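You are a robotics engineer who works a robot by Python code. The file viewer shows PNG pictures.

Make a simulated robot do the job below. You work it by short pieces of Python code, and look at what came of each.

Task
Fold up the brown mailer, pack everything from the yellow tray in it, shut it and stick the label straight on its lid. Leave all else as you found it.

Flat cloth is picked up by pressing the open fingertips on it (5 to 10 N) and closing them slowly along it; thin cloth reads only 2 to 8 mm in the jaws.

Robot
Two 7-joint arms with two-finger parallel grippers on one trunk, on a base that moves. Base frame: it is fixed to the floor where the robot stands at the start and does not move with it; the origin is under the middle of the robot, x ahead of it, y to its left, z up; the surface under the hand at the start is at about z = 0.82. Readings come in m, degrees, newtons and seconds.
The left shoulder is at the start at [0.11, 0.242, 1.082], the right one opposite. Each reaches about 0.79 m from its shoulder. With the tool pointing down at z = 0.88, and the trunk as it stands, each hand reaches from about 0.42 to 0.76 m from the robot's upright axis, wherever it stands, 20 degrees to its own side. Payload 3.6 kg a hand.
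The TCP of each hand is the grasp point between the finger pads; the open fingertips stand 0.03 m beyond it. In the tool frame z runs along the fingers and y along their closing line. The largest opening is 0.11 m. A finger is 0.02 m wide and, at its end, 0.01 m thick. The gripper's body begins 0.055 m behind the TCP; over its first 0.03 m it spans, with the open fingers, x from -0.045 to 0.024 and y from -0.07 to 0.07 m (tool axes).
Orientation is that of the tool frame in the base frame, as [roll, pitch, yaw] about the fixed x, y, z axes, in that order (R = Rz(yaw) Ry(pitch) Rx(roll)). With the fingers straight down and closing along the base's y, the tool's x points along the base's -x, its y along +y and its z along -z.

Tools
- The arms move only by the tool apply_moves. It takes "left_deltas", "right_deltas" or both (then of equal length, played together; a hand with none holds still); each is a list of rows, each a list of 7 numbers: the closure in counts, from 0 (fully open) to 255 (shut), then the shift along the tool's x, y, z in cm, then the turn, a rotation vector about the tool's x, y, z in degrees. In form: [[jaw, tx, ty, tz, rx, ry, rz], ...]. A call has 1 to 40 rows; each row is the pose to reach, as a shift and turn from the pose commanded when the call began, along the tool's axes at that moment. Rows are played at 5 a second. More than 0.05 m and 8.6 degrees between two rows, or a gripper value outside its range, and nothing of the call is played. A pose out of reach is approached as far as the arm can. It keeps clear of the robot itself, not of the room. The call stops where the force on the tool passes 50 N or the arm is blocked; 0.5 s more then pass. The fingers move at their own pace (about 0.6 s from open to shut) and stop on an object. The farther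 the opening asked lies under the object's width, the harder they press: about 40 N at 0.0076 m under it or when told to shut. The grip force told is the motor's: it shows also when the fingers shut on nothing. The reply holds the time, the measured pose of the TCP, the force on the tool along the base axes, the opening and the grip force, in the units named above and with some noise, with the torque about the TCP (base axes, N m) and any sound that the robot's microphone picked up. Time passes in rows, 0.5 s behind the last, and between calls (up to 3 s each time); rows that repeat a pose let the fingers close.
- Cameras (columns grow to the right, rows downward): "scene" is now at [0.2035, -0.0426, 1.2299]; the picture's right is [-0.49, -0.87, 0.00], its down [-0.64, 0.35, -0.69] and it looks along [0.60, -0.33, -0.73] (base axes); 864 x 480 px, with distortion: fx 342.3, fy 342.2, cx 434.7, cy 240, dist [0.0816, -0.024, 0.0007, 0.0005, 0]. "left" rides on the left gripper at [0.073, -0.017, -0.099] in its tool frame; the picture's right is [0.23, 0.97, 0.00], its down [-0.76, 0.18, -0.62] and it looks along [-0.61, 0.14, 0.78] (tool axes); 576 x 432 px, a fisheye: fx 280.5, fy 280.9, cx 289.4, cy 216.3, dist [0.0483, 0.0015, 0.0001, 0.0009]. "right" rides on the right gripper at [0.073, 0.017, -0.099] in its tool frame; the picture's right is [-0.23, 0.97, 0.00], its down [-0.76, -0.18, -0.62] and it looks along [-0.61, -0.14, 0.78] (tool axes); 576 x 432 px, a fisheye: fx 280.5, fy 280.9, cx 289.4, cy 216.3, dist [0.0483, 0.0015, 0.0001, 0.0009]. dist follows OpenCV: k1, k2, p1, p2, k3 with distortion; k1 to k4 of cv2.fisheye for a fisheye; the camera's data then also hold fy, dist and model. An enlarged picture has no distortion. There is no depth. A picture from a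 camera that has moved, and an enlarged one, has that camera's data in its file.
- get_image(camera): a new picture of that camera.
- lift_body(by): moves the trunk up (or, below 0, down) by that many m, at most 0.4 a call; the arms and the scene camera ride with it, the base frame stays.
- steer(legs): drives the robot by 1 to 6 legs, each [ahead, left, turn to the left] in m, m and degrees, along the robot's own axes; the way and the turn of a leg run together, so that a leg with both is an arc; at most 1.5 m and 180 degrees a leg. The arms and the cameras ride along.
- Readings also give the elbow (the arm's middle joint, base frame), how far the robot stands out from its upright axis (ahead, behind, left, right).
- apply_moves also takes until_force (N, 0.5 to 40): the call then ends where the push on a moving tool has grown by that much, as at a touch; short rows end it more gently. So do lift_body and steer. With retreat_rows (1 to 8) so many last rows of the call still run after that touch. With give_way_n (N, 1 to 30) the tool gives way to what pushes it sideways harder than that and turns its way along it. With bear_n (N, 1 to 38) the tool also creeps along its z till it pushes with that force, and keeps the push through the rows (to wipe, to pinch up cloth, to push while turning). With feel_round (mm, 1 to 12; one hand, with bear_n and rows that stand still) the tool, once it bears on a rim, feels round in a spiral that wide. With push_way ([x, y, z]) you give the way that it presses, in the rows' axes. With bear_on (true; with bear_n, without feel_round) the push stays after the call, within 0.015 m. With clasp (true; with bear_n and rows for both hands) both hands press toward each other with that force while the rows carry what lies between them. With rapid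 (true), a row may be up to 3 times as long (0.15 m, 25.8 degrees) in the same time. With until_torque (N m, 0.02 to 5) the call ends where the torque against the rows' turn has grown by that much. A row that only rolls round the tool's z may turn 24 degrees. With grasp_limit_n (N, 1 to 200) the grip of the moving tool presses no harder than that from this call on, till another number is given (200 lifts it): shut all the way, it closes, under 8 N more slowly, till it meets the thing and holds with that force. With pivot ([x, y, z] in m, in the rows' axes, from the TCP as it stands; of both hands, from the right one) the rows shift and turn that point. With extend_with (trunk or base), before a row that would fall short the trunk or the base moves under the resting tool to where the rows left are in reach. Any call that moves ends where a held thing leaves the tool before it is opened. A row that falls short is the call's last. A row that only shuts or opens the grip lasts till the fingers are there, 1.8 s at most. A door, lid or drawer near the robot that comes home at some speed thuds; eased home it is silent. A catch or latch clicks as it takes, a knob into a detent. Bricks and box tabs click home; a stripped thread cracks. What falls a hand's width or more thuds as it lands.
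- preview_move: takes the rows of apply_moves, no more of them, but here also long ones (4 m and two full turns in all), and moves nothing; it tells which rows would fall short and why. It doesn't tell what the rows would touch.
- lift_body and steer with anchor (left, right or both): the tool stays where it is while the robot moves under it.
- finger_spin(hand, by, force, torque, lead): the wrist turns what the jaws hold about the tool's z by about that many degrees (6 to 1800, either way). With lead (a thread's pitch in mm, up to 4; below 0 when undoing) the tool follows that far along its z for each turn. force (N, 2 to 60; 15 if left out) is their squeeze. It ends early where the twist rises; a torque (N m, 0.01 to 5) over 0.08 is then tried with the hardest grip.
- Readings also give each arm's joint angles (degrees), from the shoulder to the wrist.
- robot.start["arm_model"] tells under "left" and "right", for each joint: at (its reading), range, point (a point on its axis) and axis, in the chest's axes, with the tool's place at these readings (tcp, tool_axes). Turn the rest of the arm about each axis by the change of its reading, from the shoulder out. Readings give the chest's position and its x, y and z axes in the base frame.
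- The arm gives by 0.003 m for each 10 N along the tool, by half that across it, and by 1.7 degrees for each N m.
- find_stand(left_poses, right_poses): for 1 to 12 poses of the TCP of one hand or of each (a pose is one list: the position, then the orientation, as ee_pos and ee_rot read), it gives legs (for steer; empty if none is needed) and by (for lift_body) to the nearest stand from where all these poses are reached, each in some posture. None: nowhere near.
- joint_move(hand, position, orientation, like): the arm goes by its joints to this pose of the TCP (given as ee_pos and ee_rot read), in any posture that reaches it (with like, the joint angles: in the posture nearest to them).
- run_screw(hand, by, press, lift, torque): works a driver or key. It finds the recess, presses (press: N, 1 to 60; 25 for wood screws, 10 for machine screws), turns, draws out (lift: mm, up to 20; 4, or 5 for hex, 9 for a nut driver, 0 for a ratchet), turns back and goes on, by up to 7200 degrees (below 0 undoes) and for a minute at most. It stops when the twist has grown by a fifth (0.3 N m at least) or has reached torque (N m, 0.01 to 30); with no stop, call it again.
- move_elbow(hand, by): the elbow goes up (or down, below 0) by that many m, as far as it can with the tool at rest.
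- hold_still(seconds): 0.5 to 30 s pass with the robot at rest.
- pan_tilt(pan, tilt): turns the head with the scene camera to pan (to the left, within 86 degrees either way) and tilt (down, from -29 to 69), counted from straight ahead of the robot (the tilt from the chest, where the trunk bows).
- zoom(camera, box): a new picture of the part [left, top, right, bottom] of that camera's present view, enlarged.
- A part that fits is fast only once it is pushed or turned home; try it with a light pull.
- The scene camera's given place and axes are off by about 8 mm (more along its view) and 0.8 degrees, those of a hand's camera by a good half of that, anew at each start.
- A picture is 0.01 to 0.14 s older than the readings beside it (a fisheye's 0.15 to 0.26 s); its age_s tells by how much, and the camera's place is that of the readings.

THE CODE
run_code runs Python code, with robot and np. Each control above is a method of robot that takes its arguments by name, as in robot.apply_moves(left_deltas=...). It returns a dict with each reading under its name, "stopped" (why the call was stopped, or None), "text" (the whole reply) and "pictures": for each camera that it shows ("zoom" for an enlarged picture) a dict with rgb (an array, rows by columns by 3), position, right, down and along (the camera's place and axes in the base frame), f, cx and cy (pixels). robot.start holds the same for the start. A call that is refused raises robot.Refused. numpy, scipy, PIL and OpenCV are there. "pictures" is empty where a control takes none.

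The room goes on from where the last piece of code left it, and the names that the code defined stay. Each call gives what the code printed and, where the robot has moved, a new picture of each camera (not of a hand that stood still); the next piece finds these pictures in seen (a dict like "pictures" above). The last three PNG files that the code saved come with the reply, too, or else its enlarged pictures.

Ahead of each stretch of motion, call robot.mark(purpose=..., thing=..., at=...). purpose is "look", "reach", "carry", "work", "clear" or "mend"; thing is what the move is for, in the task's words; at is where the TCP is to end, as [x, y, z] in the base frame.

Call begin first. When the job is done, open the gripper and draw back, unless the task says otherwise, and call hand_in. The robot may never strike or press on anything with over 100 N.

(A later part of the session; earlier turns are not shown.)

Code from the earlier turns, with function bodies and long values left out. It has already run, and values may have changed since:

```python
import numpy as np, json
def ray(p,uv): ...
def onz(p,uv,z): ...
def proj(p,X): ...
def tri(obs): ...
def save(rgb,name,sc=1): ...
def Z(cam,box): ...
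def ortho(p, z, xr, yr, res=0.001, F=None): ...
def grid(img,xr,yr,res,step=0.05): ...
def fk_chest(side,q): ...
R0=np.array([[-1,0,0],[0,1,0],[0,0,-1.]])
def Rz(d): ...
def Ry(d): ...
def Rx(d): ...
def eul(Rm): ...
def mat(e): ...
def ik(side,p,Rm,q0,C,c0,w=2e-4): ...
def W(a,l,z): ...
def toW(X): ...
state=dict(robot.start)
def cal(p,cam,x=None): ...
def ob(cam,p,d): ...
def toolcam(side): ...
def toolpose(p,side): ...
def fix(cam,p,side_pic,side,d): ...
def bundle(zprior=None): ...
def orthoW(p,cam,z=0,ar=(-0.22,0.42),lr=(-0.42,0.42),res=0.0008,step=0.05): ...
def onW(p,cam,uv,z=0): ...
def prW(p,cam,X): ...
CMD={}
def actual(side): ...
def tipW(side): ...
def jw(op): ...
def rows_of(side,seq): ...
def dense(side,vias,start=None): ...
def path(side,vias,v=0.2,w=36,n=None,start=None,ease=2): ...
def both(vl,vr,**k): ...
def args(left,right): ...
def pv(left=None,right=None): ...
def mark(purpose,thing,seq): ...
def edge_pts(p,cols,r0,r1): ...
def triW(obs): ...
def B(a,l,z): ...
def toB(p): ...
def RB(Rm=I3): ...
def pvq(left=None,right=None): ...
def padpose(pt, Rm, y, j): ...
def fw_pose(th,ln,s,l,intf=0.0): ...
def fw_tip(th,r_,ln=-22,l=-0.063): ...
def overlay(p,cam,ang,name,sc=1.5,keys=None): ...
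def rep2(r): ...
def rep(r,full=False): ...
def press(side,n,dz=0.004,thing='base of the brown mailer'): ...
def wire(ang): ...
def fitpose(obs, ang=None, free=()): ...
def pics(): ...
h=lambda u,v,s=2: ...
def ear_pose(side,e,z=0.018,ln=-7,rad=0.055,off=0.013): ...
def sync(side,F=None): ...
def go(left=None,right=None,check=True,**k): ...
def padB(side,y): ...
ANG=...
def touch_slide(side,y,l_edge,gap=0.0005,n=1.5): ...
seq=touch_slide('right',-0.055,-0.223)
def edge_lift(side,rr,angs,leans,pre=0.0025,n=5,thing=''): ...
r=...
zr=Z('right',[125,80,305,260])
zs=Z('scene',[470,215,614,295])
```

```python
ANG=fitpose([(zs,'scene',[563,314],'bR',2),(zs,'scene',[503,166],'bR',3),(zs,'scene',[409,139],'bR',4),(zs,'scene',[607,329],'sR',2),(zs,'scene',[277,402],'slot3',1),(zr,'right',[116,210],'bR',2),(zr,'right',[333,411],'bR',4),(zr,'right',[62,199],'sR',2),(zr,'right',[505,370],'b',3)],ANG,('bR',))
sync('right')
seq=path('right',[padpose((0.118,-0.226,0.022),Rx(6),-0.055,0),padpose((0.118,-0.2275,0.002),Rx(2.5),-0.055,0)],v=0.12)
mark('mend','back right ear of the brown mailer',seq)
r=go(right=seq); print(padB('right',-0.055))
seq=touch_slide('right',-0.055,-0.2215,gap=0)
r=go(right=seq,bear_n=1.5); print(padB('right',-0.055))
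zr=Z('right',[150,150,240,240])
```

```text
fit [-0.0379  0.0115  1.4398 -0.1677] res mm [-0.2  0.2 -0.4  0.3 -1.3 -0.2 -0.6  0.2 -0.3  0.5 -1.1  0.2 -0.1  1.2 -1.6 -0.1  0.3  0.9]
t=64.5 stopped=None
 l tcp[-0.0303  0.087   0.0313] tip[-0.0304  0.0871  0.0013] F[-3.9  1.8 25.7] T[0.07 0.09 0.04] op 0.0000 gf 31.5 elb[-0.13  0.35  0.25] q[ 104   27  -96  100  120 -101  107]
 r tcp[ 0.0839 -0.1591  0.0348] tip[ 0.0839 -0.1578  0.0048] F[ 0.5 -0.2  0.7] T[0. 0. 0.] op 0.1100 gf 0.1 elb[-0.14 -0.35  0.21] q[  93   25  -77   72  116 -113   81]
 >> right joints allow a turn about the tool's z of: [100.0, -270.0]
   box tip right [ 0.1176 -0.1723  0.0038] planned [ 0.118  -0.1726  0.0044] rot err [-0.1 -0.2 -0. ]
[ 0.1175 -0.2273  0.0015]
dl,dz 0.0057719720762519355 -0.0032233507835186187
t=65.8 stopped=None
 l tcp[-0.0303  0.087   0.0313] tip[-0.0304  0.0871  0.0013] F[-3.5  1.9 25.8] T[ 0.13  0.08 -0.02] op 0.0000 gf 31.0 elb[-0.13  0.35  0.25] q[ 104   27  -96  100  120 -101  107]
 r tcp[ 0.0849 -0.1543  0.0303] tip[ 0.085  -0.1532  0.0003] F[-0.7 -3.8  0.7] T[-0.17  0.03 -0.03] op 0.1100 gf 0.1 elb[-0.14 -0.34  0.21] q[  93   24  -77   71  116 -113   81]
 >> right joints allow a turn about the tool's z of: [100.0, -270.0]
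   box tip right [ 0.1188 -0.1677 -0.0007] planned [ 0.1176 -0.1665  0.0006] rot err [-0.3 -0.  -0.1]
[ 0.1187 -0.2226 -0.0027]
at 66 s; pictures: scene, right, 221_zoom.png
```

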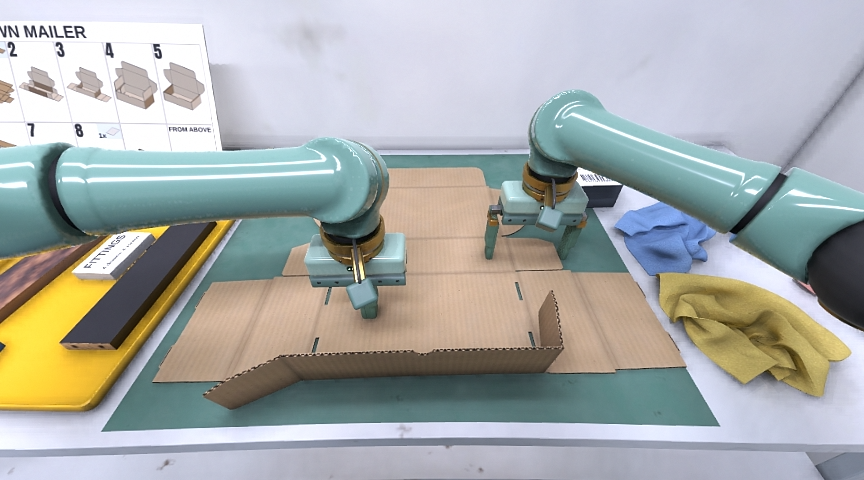

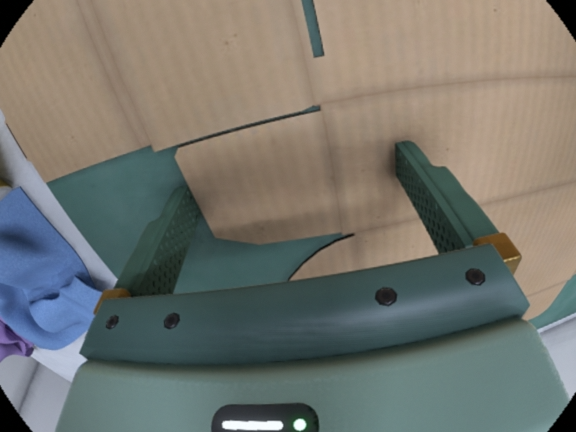

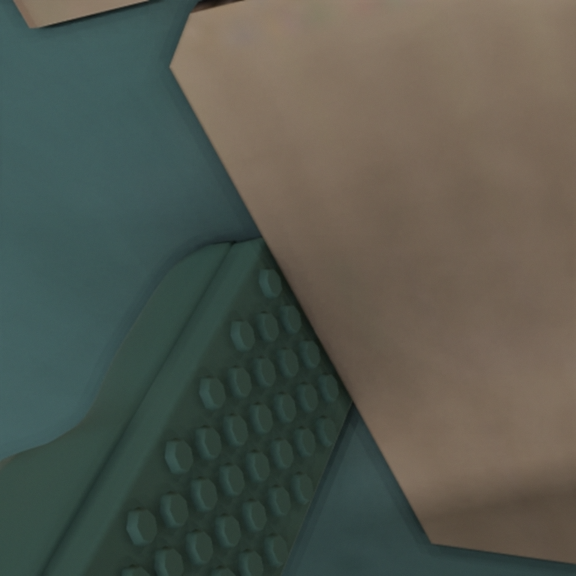

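```python
sync('right',state['right_wrist_force']); tp,Rw=tipW('right'); p=toB(tp+Rw@[0,-0.055,0]); print(p)
rr=0.077
seq=[padpose(p+[0,0.0004+rr*(1-np.cos(np.radians(th))),rr*np.sin(np.radians(th))],Rx(2.3),-0.055,0) for th in(0,1,3,6,9,9)]
mark('work','back right ear of the brown mailer',seq)
PW=((Rw@R0).T@RB()@np.array([0,1,0.])).tolist()
r=go(right=seq,bear_n=5,push_way=PW); print(padB('right',-0.055))
zr=Z('right',[150,150,240,240]); zs=Z('scene',[470,215,614,295])
```

```text
[ 0.1188 -0.222  -0.003 ]
t=67.3 stopped=None
 l tcp[-0.0303  0.087   0.0313] tip[-0.0303  0.0872  0.0013] F[-2.7  2.9 25.4] T[0.07 0.11 0.04] op 0.0000 gf 30.9 elb[-0.13  0.35  0.25] q[ 104   27  -96  100  120 -101  107]
 r tcp[ 0.0833 -0.1554  0.0438] tip[ 0.0831 -0.1542  0.0138] F[-1.3 -4.5  0.5] T[-0.12  0.02 -0.11] op 0.1100 gf 0.4 elb[-0.14 -0.34  0.21] q[  94   24  -77   71  118 -115   82]
 >> right joints allow a turn about the tool's z of: [100.0, -270.0]
   box tip right [ 0.1169 -0.1687  0.0128] planned [ 0.1188 -0.1657  0.0113] rot err [-0.1  0.3  0.2]
[ 0.117  -0.2236  0.0107]
at 67 s; pictures: scene, right, 225_zoom.png, 226_zoom.png
```

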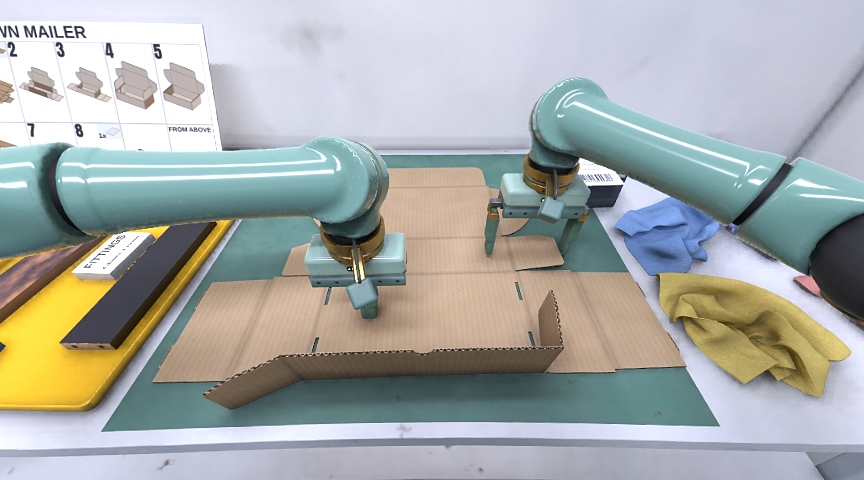

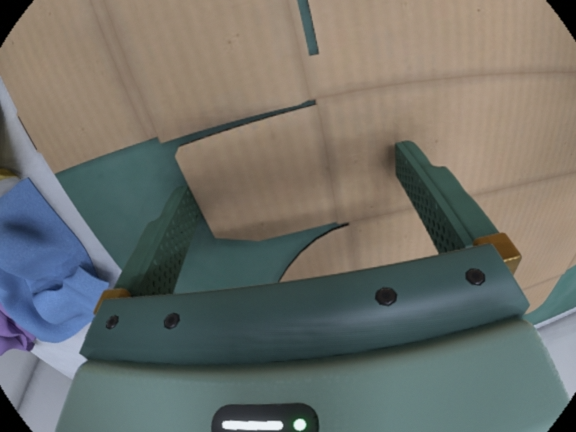

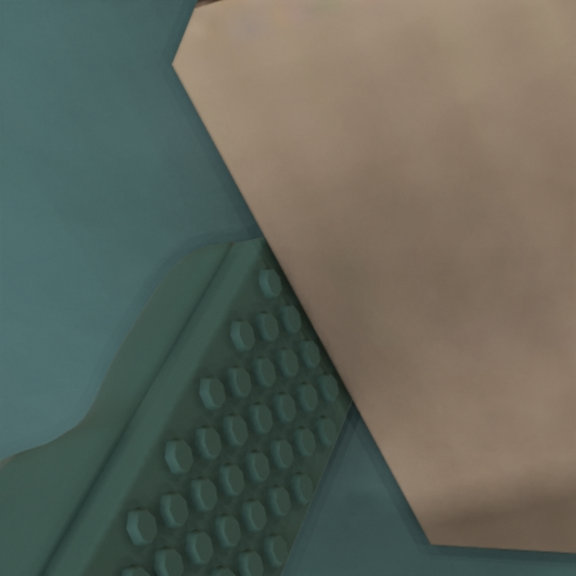

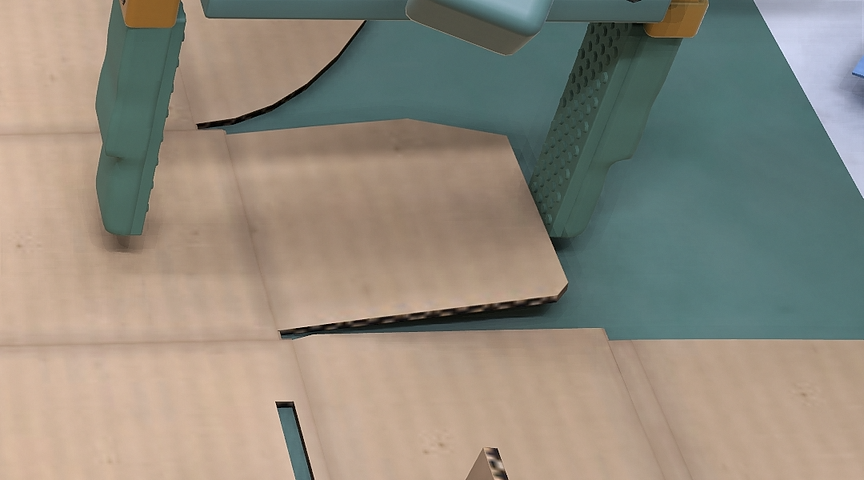

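```python
sync('right',state['right_wrist_force']); tp,Rw=tipW('right'); p=toB(tp+Rw@[0,-0.055,0]); print(p)
t0=np.radians(9.5)
seq=[padpose(p+[0,0.0003+rr*(np.cos(t0)-np.cos(np.radians(th))),rr*(np.sin(np.radians(th))-np.sin(t0))],Rx(ln),-0.055,0) for th,ln in[(12,3),(17,5),(23,8),(30,11),(37,14),(44,16),(50,17),(54,17)]]
mark('work','back right ear of the brown mailer',seq)
r=go(right=seq,bear_n=4,push_way=PW); print(padB('right',-0.055))
zr=Z('right',[150,150,240,240]); zs=Z('scene',[450,195,594,275])
```

```text
[ 0.1173 -0.2228  0.0105]
t=69.4 stopped=None
 l tcp[-0.0303  0.087   0.0313] tip[-0.0303  0.0872  0.0013] F[-3.4  3.2 25.3] T[0.07 0.05 0.01] op 0.0000 gf 31.0 elb[-0.13  0.35  0.25] q[ 104   27  -96  100  120 -101  107]
 r tcp[ 0.0821 -0.1284  0.108 ] tip[ 0.0821 -0.1193  0.0794] F[ 0.4  0.3 -0.1] T[-0.02 -0.02  0.03] op 0.1100 gf 0.0 elb[-0.14 -0.36  0.23] q[  96   26  -70   73  126 -111   80]
 >> right joints allow a turn about the tool's z of: [120.0, -280.0]
   box tip right [ 0.1167 -0.1338  0.0784] planned [ 0.1173 -0.1393  0.0762] rot err [ 0.5 -0.4 -0. ]
[ 0.1168 -0.1863  0.0619]
at 69 s; pictures: scene, right, 230_zoom.png, 231_zoom.png
```

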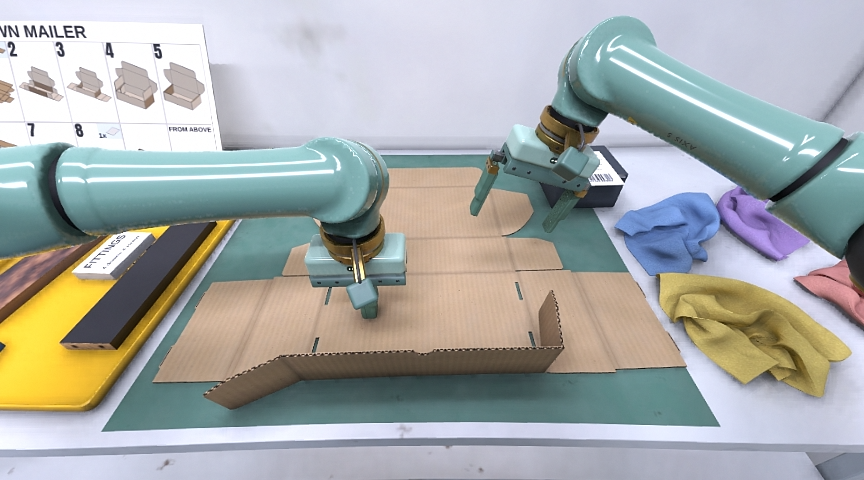

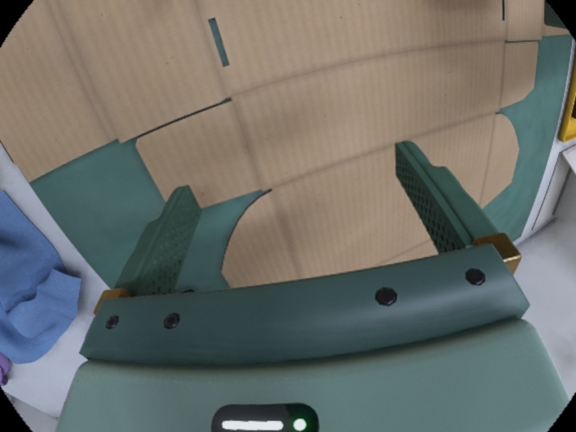

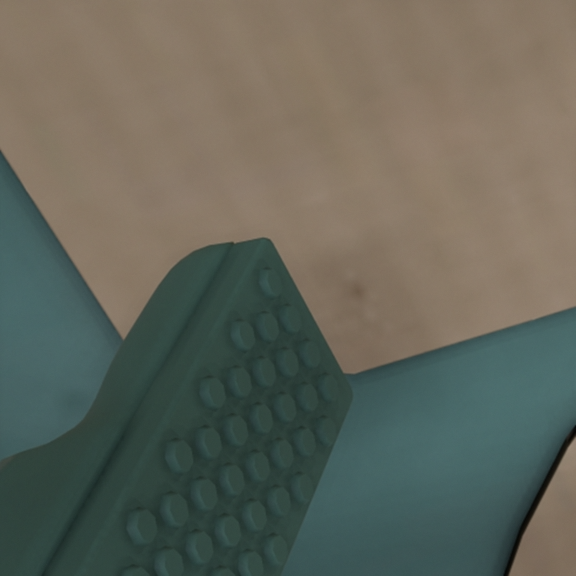

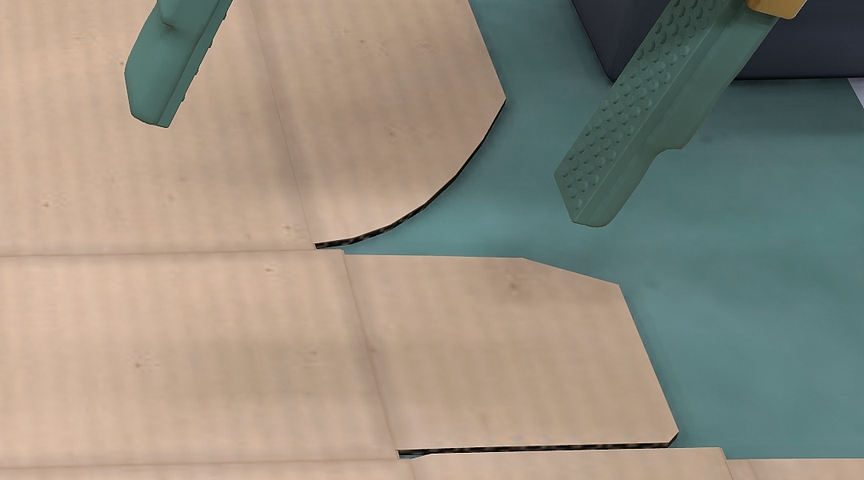

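```python
sync('right')
seq=path('right',[padpose((0.118,-0.225,0.024),Rx(7),-0.055,0),padpose((0.118,-0.2265,0.0015),Rx(2.5),-0.055,0)],v=0.13)
mark('mend','back right ear of the brown mailer',seq)
r=go(right=seq); print(padB('right',-0.055))
def touch(side,dz=0.009,n=2.0,step=0.0012):
    sync(side); tp,Rw=tipW(side); j=CMD[side][0]
    seq=[(j,tp+[0,0,-d],Rw) for d in np.arange(step,dz+1e-6,step)]
    return go(**{side:seq},until_force=n)
r=touch('right'); print(padB('right',-0.055))
zr=Z('right',[150,150,240,240])
```

```text
t=70.9 stopped=None
 l tcp[-0.0303  0.087   0.0313] tip[-0.0303  0.0871  0.0013] F[-3.2  1.  25.3] T[0.06 0.04 0.03] op 0.0000 gf 30.9 elb[-0.13  0.35  0.25] q[ 104   27  -96  100  120 -101  107]
 r tcp[ 0.0847 -0.157   0.0321] tip[ 0.0846 -0.1557  0.0021] F[-0.2 -0.7  1.2] T[-0.02 -0.01  0.02] op 0.1100 gf 0.0 elb[-0.14 -0.35  0.21] q[  93   24  -78   71  117 -113   81]
 >> right joints allow a turn about the tool's z of: [100.0, -270.0]
   box tip right [ 0.1183 -0.1702  0.0011] planned [ 0.118  -0.1716  0.0039] rot err [-0.1  0.2 -0. ]
[ 0.1182 -0.2252 -0.0012]
t=72.3 stopped=stopped in row 5 (right hand): the force on the tool changed by as much as was asked; the commanded pose now lies on the row's line, as far along as the tool got
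 l tcp[-0.0303  0.087   0.0313] tip[-0.0303  0.0871  0.0013] F[-2.7  2.  25.2] T[0.03 0.04 0.02] op 0.0000 gf 31.3 elb[-0.13  0.35  0.25] q[ 104   27  -96  100  120 -101  107]
 r tcp[ 0.0847 -0.157   0.0304] tip[ 0.0846 -0.1557  0.0004] F[0.3 0.7 1.1] T[-0.01 -0.   -0.03] op 0.1100 gf 0.1 elb[-0.14 -0.34  0.21] q[  93   24  -78   71  116 -113   80]
 >> right joints allow a turn about the tool's z of: [100.0, -270.0] | stopped in row 5 (right hand): the force on the tool changed by as much as was asked; the commanded pose now lies on the row's line, as far along as the tool got
   box tip right [ 0.1183 -0.1702 -0.0006] planned [ 0.1183 -0.1702 -0.0073] rot err [0. 0. 0.]
[ 0.1182 -0.2252 -0.0029]
at 72 s; pictures: scene, right, 237_zoom.png
```

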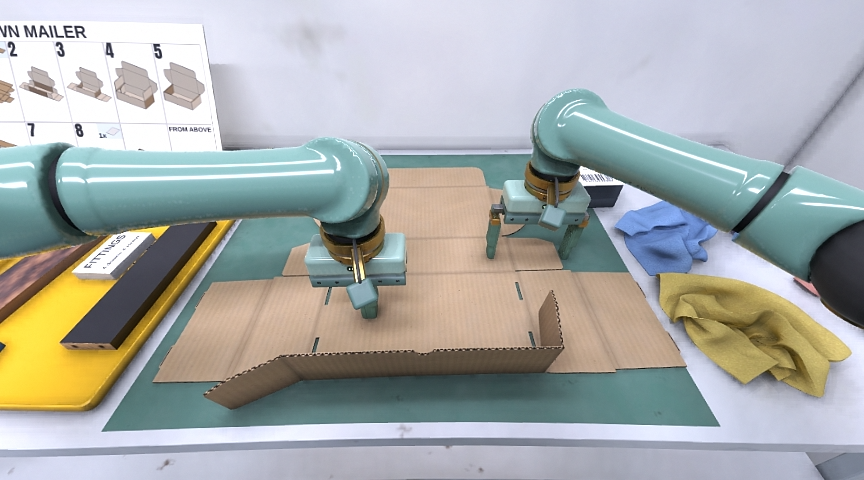

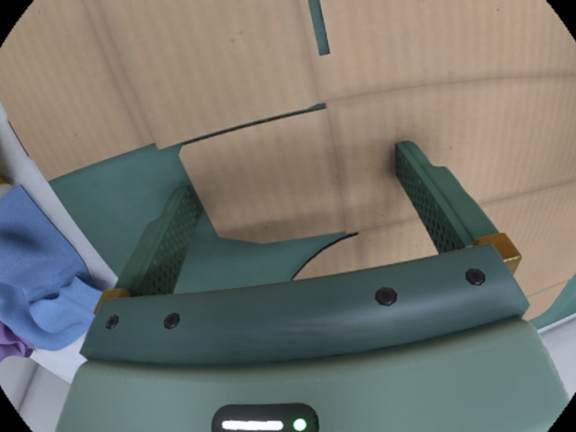

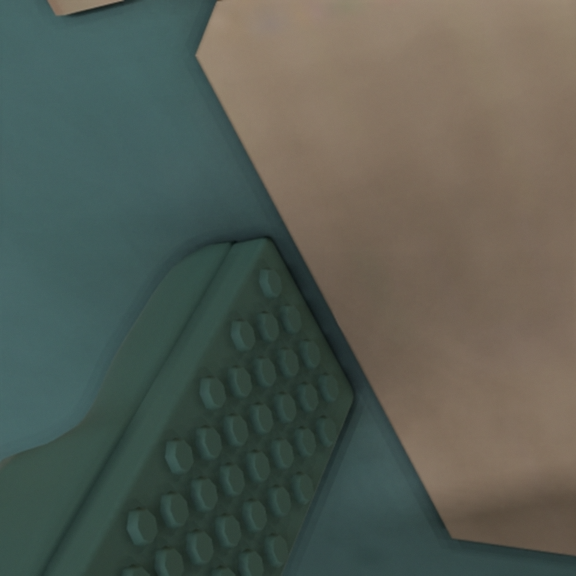

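```python
sync('right',state['right_wrist_force']); tp,Rw=tipW('right')
seq=[(255,tp,Rw)]*2
mark('work','back right ear of the brown mailer',seq)
r=go(right=seq,grasp_limit_n=3); print(padB('right',-r['right_opening']/2))
zr=Z('right',[150,150,240,240])
```

```text
t=77.8 stopped=None
 l tcp[-0.0301  0.0871  0.0313] tip[-0.0301  0.0873  0.0013] F[-3.   3.2 26.2] T[0.09 0.06 0.05] op 0.0000 gf 31.3 elb[-0.13  0.35  0.25] q[ 104   27  -96  100  120 -101  107]
 r tcp[ 0.0857 -0.1611  0.0314] tip[ 0.0855 -0.16    0.0014] F[-0.2 -5.9 -0.1] T[-0.18  0.01 -0.01] op 0.0968 gf 2.5 elb[-0.14 -0.34  0.21] q[  93   24  -78   70  117 -113   80]
 >> right joints allow a turn about the tool's z of: [100.0, -270.0]
   mean left [-2.9   3.08 25.75]
   mean right [-0.42 -4.69  0.07]
   box tip right [ 0.1191 -0.1746  0.0004] planned [ 0.1182 -0.1704 -0.001 ] rot err [-0.4  0.1 -0.2]
[ 0.1189 -0.2229 -0.0013]
at 79 s; pictures: scene, right, 241_zoom.png
```

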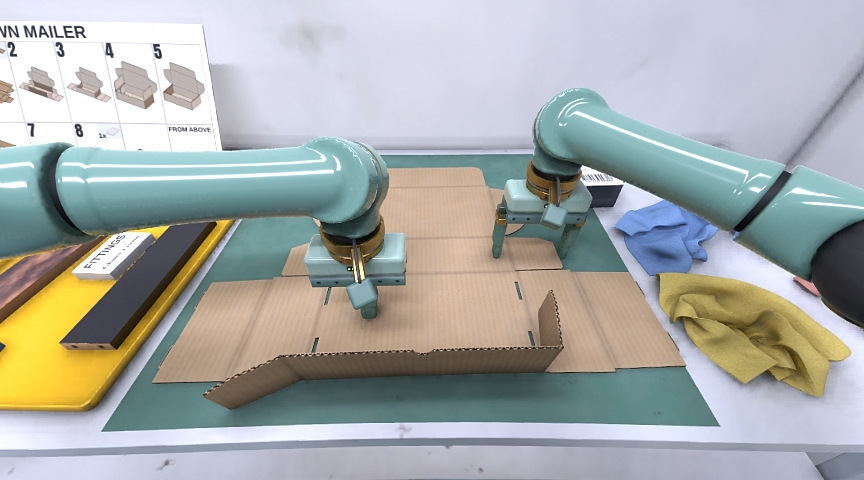

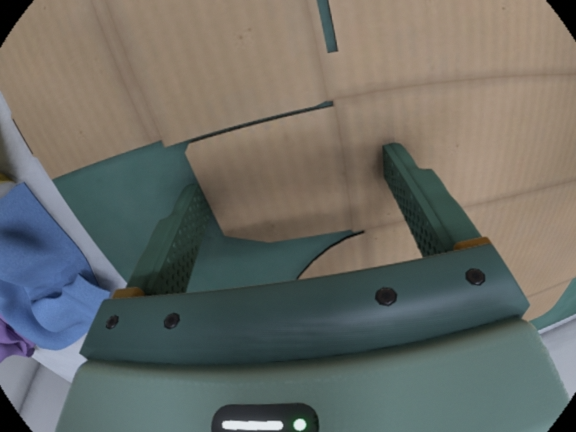

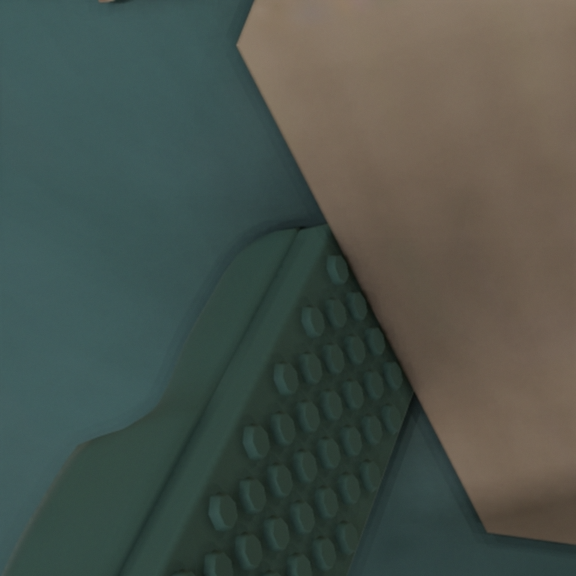

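```python
tp,Rw=tipW('right')
seq=[(255,tp+RB()@np.array([0,dl,dz]),Rw) for dl,dz in[(0,0.002),(0.0005,0.006),(0.0012,0.012),(0.0025,0.018),(0.004,0.024),(0.006,0.03)]]
mark('work','back right ear of the brown mailer',seq)
r=go(right=seq,grasp_limit_n=3.5); print(padB('right',-r['right_opening']/2))
zr=Z('right',[150,150,240,240]); zs=Z('scene',[450,195,594,275])
```

```text
t=81.4 stopped=None
 l tcp[-0.0301  0.0872  0.0313] tip[-0.0302  0.0873  0.0013] F[-3.1  2.4 25.2] T[0.06 0.1  0.04] op 0.0000 gf 31.0 elb[-0.13  0.35  0.25] q[ 104   27  -96  100  120 -101  107]
 r tcp[ 0.0848 -0.155   0.0617] tip[ 0.0846 -0.154   0.0317] F[ 1.2 -4.4  1.4] T[-0.19 -0.04  0.03] op 0.0967 gf 2.8 elb[-0.13 -0.35  0.23] q[  97   24  -78   71  121 -116   83]
 >> right joints allow a turn about the tool's z of: [120.0, -270.0]
   box tip right [ 0.1184 -0.1685  0.0307] planned [ 0.1182 -0.1644  0.029 ] rot err [-0.5 -0.  -0.1]
[ 0.1182 -0.2168  0.0291]
at 83 s; pictures: scene, right, 245_zoom.png, 246_zoom.png
```

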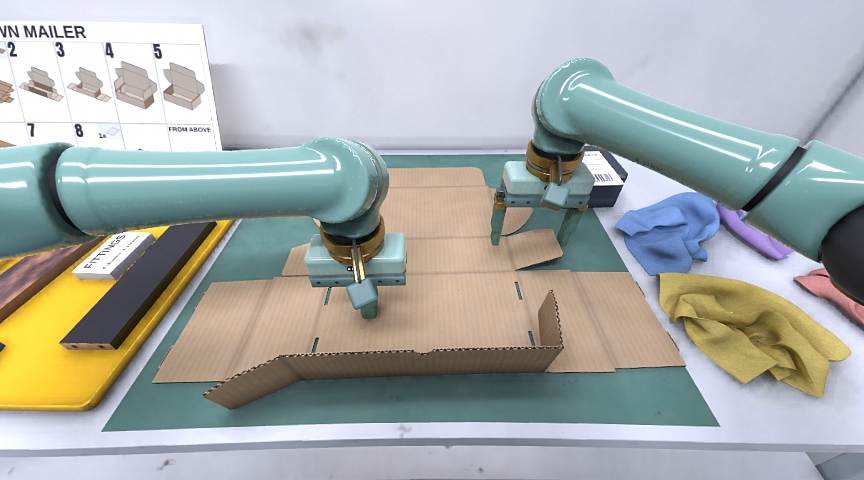

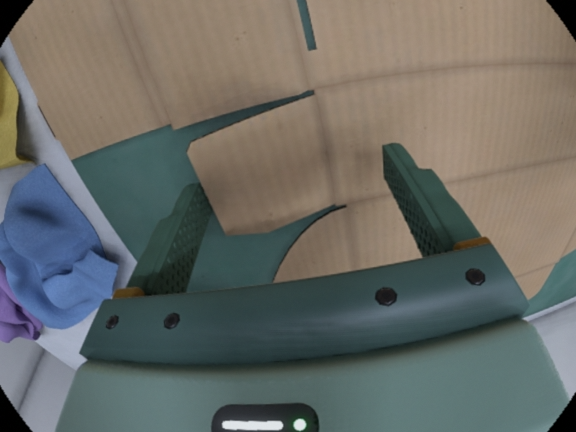

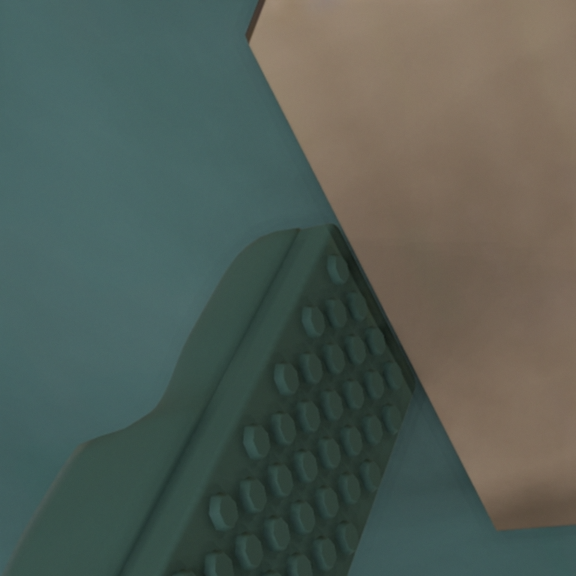

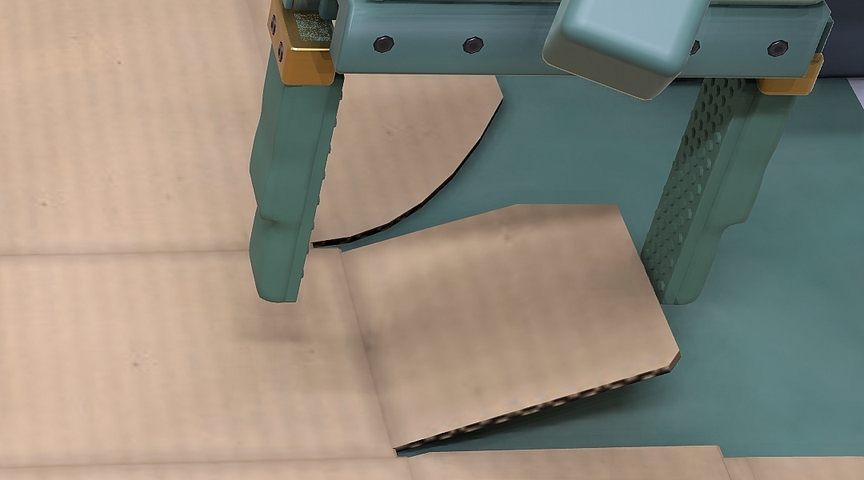

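```python
tp,Rw=tipW('right'); t0=np.radians(23.5)
seq=[(255,tp+RB()@np.array([0,rr*(np.cos(t0)-np.cos(np.radians(th))),rr*(np.sin(np.radians(th))-np.sin(t0))-0.0015*(np.tan(np.radians(th))-np.tan(t0))]),Rw) for th in(26,31,37,43,49,54,57)]
mark('work','back right ear of the brown mailer',seq)
r=go(right=seq); print(padB('right',-r['right_opening']/2))
zr=Z('right',[150,150,240,240]); zs=Z('scene',[450,190,594,270])
```

```text
t=86.0 stopped=None
 l tcp[-0.0301  0.0872  0.0313] tip[-0.0302  0.0873  0.0013] F[-3.1  2.1 25.5] T[0.08 0.06 0.05] op 0.0000 gf 31.0 elb[-0.13  0.35  0.25] q[ 104   27  -96  100  120 -101  107]
 r tcp[ 0.0833 -0.1237  0.0936] tip[ 0.0833 -0.1225  0.0636] F[-0.6  0.3 -0.1] T[-0.04  0.02  0.  ] op 0.0754 gf 0.1 elb[-0.13 -0.32  0.25] q[ 101   20  -79   70  125 -118   87]
 >> right joints allow a turn about the tool's z of: [120.0, -280.0]
   box tip right [ 0.1179 -0.137   0.0626] planned [ 0.1182 -0.1357  0.0612] rot err [ 0.  -0.4 -0. ]
[ 0.1178 -0.1746  0.061 ]
at 87 s; pictures: scene, right, 250_zoom.png, 251_zoom.png
```

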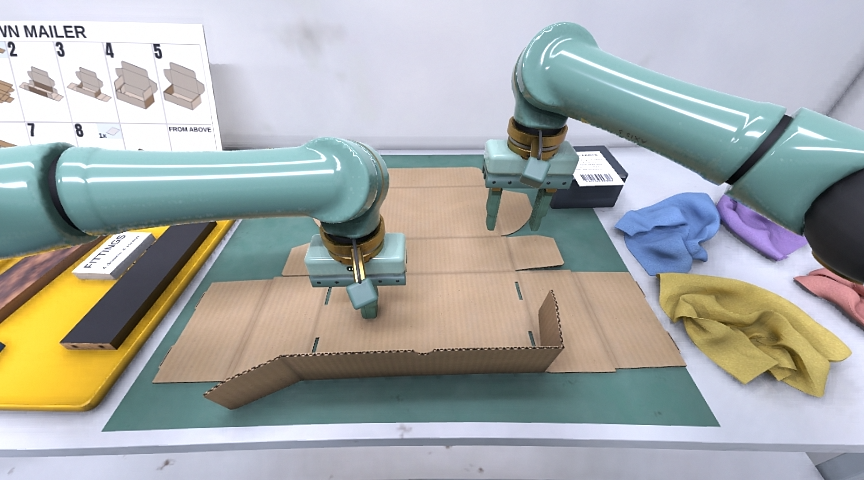

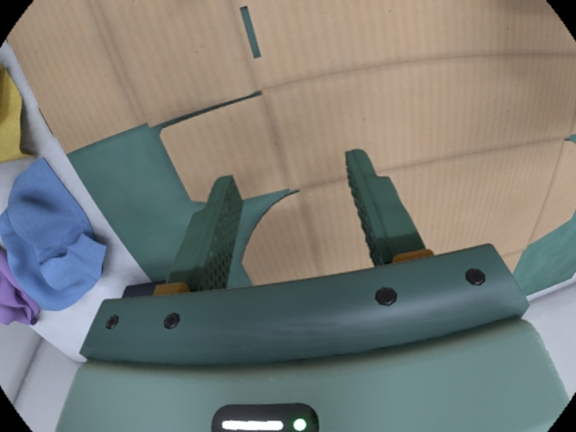

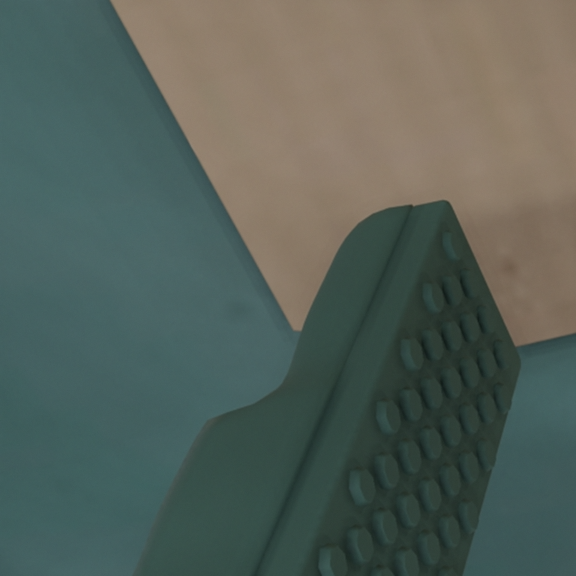

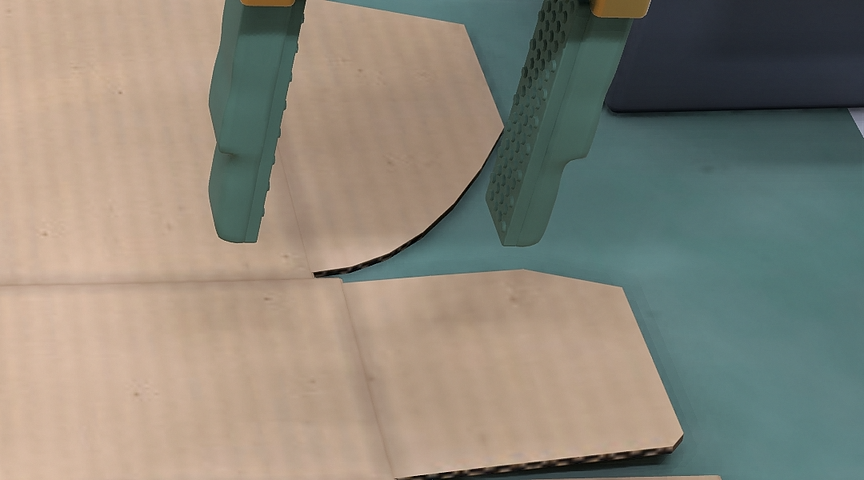

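```python
ANG=fitpose([(zs,'scene',[683,433],'bR',2),(zs,'scene',[622,287],'bR',3),(zs,'scene',[523,269],'bR',4),(zs,'scene',[720,476],'sR',2),(zs,'scene',[341,278],'b',3),(zs,'scene',[313,273],'lid',0),(zs,'scene',[464,24],'dR',5),(zs,'scene',[503,127],'dR',4)],ANG,('bR',))
def flap_pose(side,hl,a,th,rad,ln,s_=0.0,j=0):
    s=-1 if side=='right' else 1; op=0.055*(1-j/255)
    Rm=Rx(-s*ln); c=np.array([a,s*(hl+rad*np.cos(np.radians(th))),rad*np.sin(np.radians(th))])
    return padpose(c+Rm@np.array([0,0,-s_]),Rm,s*op,j)
```

```text
fit [-0.0378  0.0116  1.6266  7.8347] res mm [ 0.3  0.3 -0.   0.  -0.3 -0.4 -0.2  0.2 -0.5 -0.2  0.6  0.5 -0.1 -0.1  0.3 -0.3]
at 87 s; pictures: none, as the robot has not moved
```

```python
sync('right'); CMD['right'][0]=93; J=93
fp=lambda th,rad,ln,s_=0:flap_pose('right',0.146,0.118,th,rad,ln,s_,J)
s0=path('right',[padpose((0.118,-0.227,0.028),Rx(6),-0.035,J),fp(6,0.082,8,0.0075)],v=0.12)
s1=[fp(6,0.077,8,0.0075),fp(6.5,0.0735,8,0.0075)]+[fp(th,0.073,ln,0.0075) for th,ln in[(10,8),(16,9),(24,11),(33,13),(42,16)]]
s2=path('right',[fp(58,0.072,19,0.011),fp(80,0.061,20),fp(110,0.061,20),fp(135,0.061,20),fp(156,0.061,20)],v=0.09,start=s1[-1],ease=1)
seq=s0+s1+s2+[s2[-1]]*2
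print(len(seq))
mark('work','back right ear of the brown mailer',seq)
r=go(right=seq,grasp_limit_n=200)
zs=Z('scene',[420,170,620,281])
```

```text
23
t=93.4 stopped=None
 l tcp[-0.03    0.0872  0.0313] tip[-0.0301  0.0874  0.0013] F[-2.4  2.4 24.5] T[ 0.08  0.06 -0.02] op 0.0000 gf 30.9 elb[-0.13  0.35  0.25] q[ 104   27  -96  100  120 -101  107]
 r tcp[ 0.0819 -0.0531  0.0649] tip[ 0.0814 -0.0429  0.0367] F[-0.6 -0.2  1.2] T[-0.02 -0.05 -0.02] op 0.0697 gf 0.0 elb[-0.13 -0.31  0.21] q[  93   17  -72   68  120 -102   78]
 >> right joints allow a turn about the tool's z of: [100.0, -260.0]
   mean left [-2.04  1.96 25.7 ]
   mean right [ 0.33 -0.24  0.46]
   box tip right [ 0.1176 -0.0578  0.0357] planned [ 0.118  -0.0574  0.0368] rot err [-0.   0.4  0.1]
at 93 s; pictures: scene, right, 255_zoom.png
```

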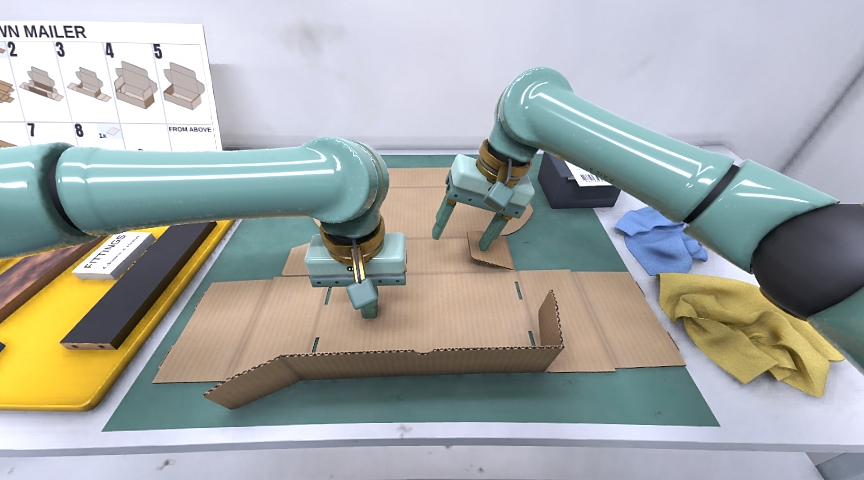

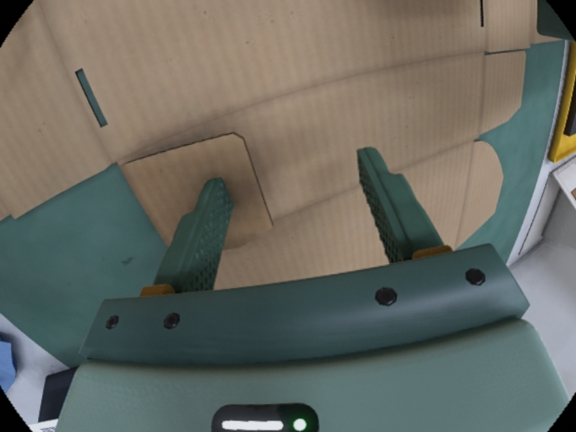

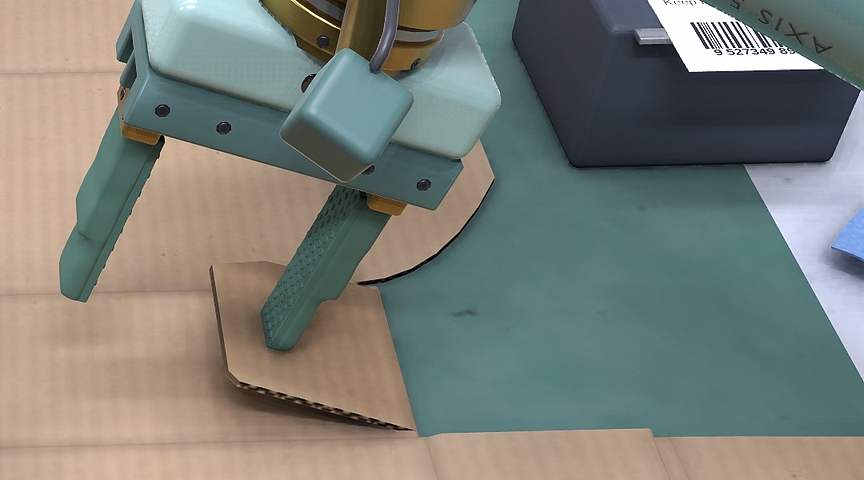

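```python
ANG['bR']=90
def ear_grip(th,ln,j=255,dz=0,Cx=0.058,Cy=0.052,l=-0.1472):
    t=np.radians(th); C=np.array([0.083+Cy*np.cos(t)-Cx*np.sin(t),l,Cy*np.sin(t)+Cx*np.cos(t)+dz]); Rm=Ry(ln)
    return (j,B(*(C+Rm@np.array([0,0,-0.012]))),RB(Rm))
sync('right')
vias=[flap_pose('right',0.146,0.121,130,0.058,15,0,J),flap_pose('right',0.146,0.126,103,0.052,8,0,130),ear_grip(0,12,165)]
seq=path('right',vias,v=0.09)
seq=seq+[ear_grip(0,12,255)]
mark('reach','back right ear of the brown mailer',seq)
r=go(right=seq,grasp_limit_n=30)
zs=Z('scene',[420,170,620,281])
```

```text
t=96.8 stopped=None
 l tcp[-0.03    0.0872  0.0313] tip[-0.0301  0.0874  0.0013] F[-0.8  0.5 25. ] T[0.02 0.02 0.04] op 0.0000 gf 31.1 elb[-0.13  0.35  0.25] q[ 104   27  -96  100  120 -101  107]
 r tcp[ 0.1054 -0.1302  0.079 ] tip[ 0.0991 -0.1303  0.0497] F[-0.3 -0.7  3.1] T[0.01 0.26 0.07] op 0.0025 gf 39.6 elb[-0.11 -0.25  0.25] q[ 102    6  -81   38  135 -130   77]
 >> right joints allow a turn about the tool's z of: [110.0, -260.0]
   box tip right [ 0.1328 -0.1457  0.0487] planned [ 0.1325 -0.1472  0.0463] rot err [0.1 0.1 0.1]
at 97 s; pictures: scene, right, 259_zoom.png
```

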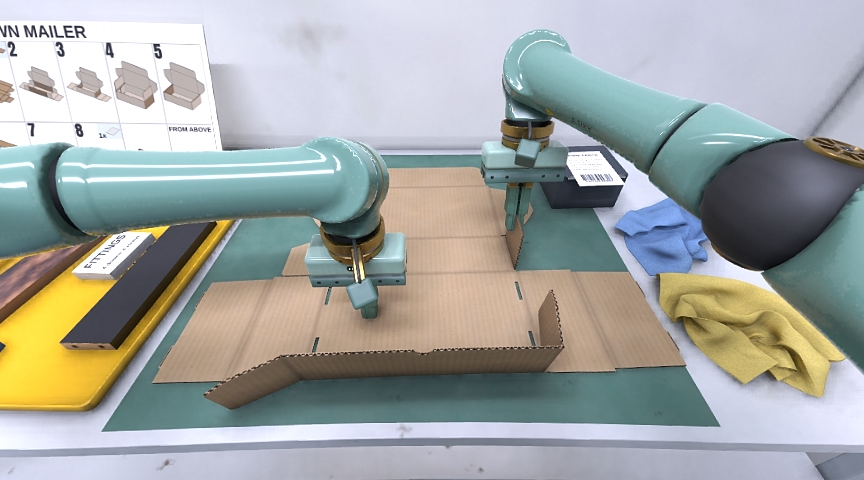

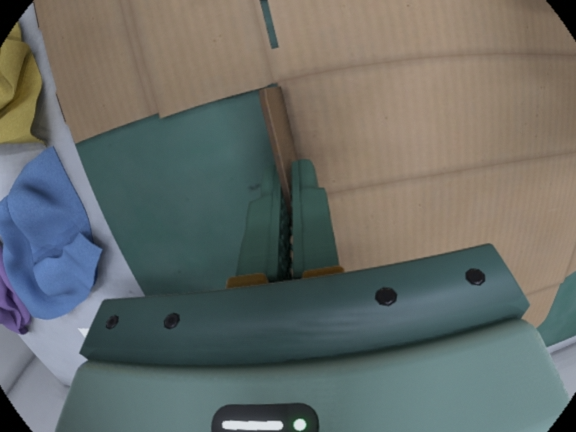

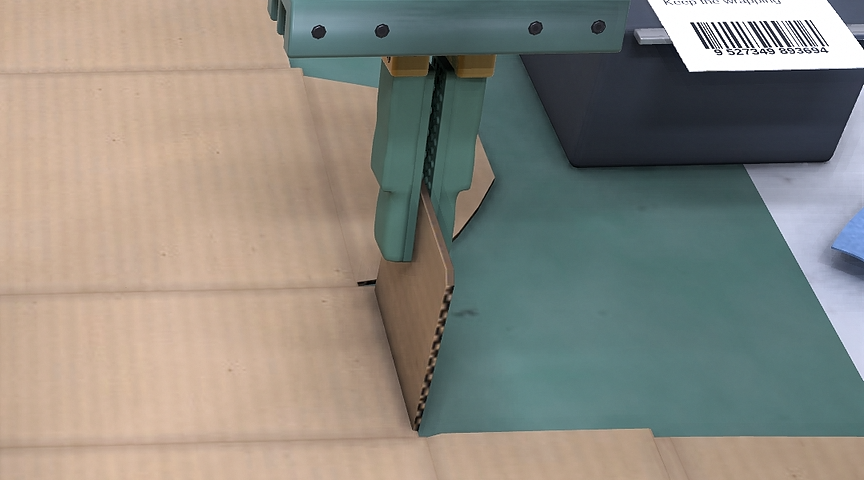

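```python
sync('left',state['left_wrist_force']); tp,Rw=tipW('left')
mark('work','base of the brown mailer',[(255,tp,Rw)])
r=go(left=[(255,tp,Rw)]*2,bear_n=35,bear_on=True)
seq=path('right',[ear_grip(th,12-th) for th in(10,20,30,40)],v=0.06,w=25)
mark('work','back wall of the brown mailer',seq)
r=go(right=seq+[seq[-1]]*2,grasp_limit_n=30)
Pn=pics(); ANG.update(b=40); overlay(Pn['scene'],'scene',ANG,'a.png',1.6)
```

```text
t=97.4 stopped=None
 l tcp[-0.03    0.0872  0.0313] tip[-0.03    0.0873  0.0013] F[-3.9  2.4 35.5] T[0.09 0.13 0.02] op 0.0000 gf 31.4 elb[-0.13  0.35  0.25] q[ 104   27  -96  100  120 -101  106]
 r tcp[ 0.1052 -0.1301  0.0791] tip[ 0.099  -0.1302  0.0498] F[2.7 0.5 1.8] T[0.09 0.03 0.01] op 0.0021 gf 40.0 elb[-0.11 -0.25  0.25] q[ 102    6  -81   38  135 -130   77]
 >> left joints allow a turn about the tool's z of: [310.0, -100.0]
   mean left [-4.    3.98 31.85]
   mean right [1.09 0.76 1.17]
   box tip left [0.0099 0.0755 0.0003] planned [ 0.01    0.0755 -0.0092] rot err [-0.1 -0.1  0. ]
t=100.1 stopped=None
 l tcp[-0.03    0.0871  0.0313] tip[-0.03    0.0872  0.0013] F[-3.8  2.4 34.3] T[ 0.1   0.11 -0.01] op 0.0000 gf 30.7 elb[-0.13  0.35  0.25] q[ 104   27  -96  100  120 -101  106]
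 r tcp[ 0.0444 -0.1324  0.0975] tip[ 0.0586 -0.1321  0.0711] F[5.  1.1 2.5] T[ 0.06 -0.02  0.03] op 0.0021 gf 40.2 elb[-0.16 -0.4   0.23] q[  98   35  -81  108   93 -105  103]
 >> right joints allow a turn about the tool's z of: [70.0, -270.0]
   mean left [-4.99  2.91 35.05]
   mean right [5.31 0.97 2.48]
   box tip right [ 0.0923 -0.1463  0.0701] planned [ 0.0912 -0.1472  0.0673] rot err [-0.1 -0.3  0. ]
at 100 s; pictures: scene, right, a.png
```

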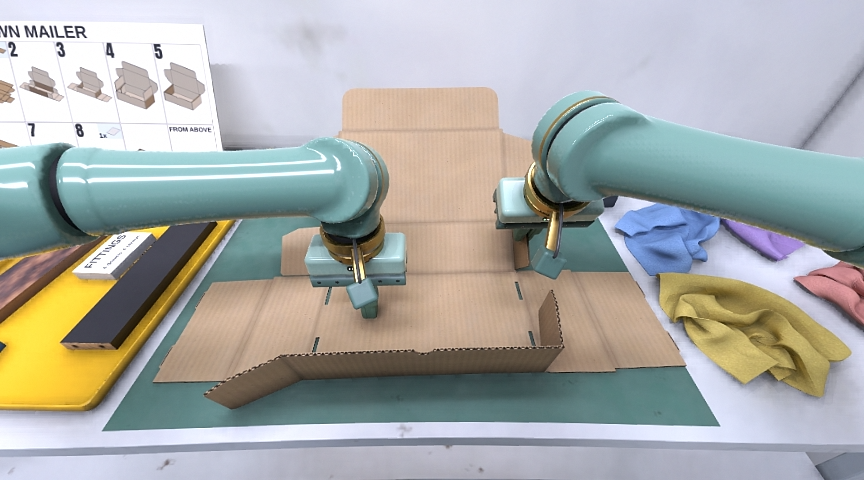

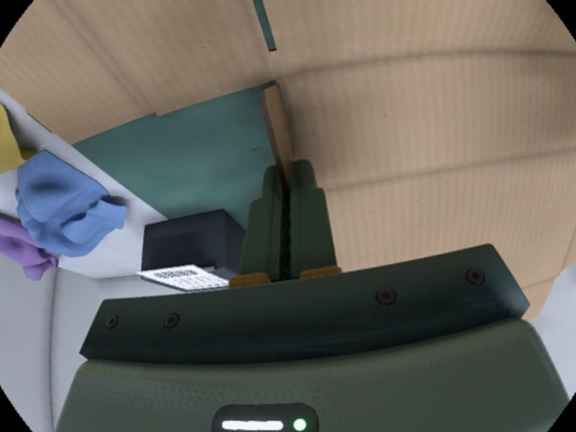

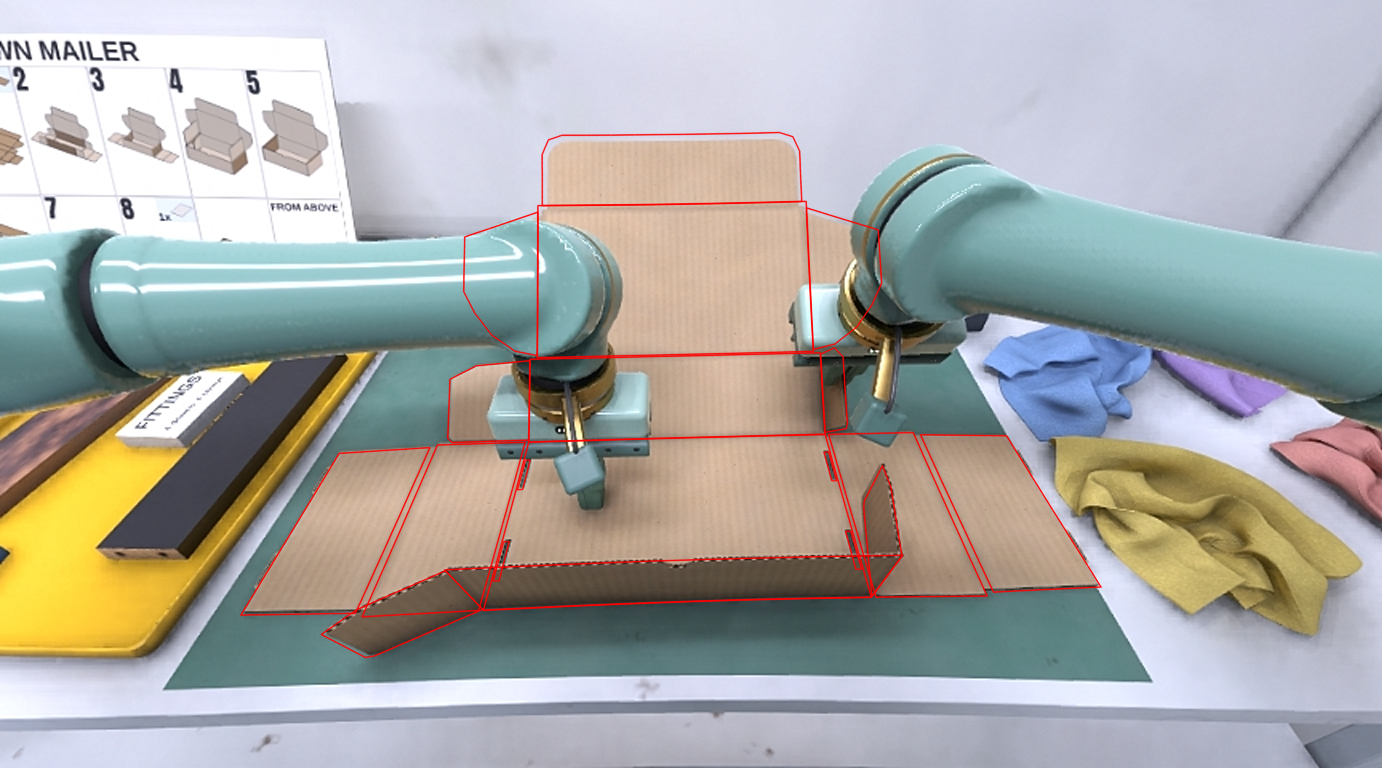

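```python
seq=[ear_grip(41,-28),ear_grip(42,-28),ear_grip(43,-28)]
mark('work','back wall of the brown mailer',seq)
r=go(right=seq,grasp_limit_n=9)
```

```text
t=101.1 stopped=None
 l tcp[-0.0301  0.0871  0.0313] tip[-0.0301  0.0872  0.0013] F[-4.3  2.9 34.6] T[0.08 0.1  0.03] op 0.0000 gf 30.9 elb[-0.13  0.35  0.25] q[ 104   27  -96  100  120 -101  106]
 r tcp[ 0.0402 -0.1332  0.0964] tip[ 0.0544 -0.1327  0.07  ] F[6.2 0.5 1.4] T[ 0.01 -0.2   0.02] op 0.0030 gf 10.2 elb[-0.16 -0.4   0.23] q[  98   35  -81  109   93 -105  104]
 >> right joints allow a turn about the tool's z of: [60.0, -270.0]
   box tip right [ 0.0881 -0.1469  0.069 ] planned [ 0.0871 -0.1472  0.0673] rot err [ 0.  -0.4  0.1]
at 101 s; pictures: scene, right
```

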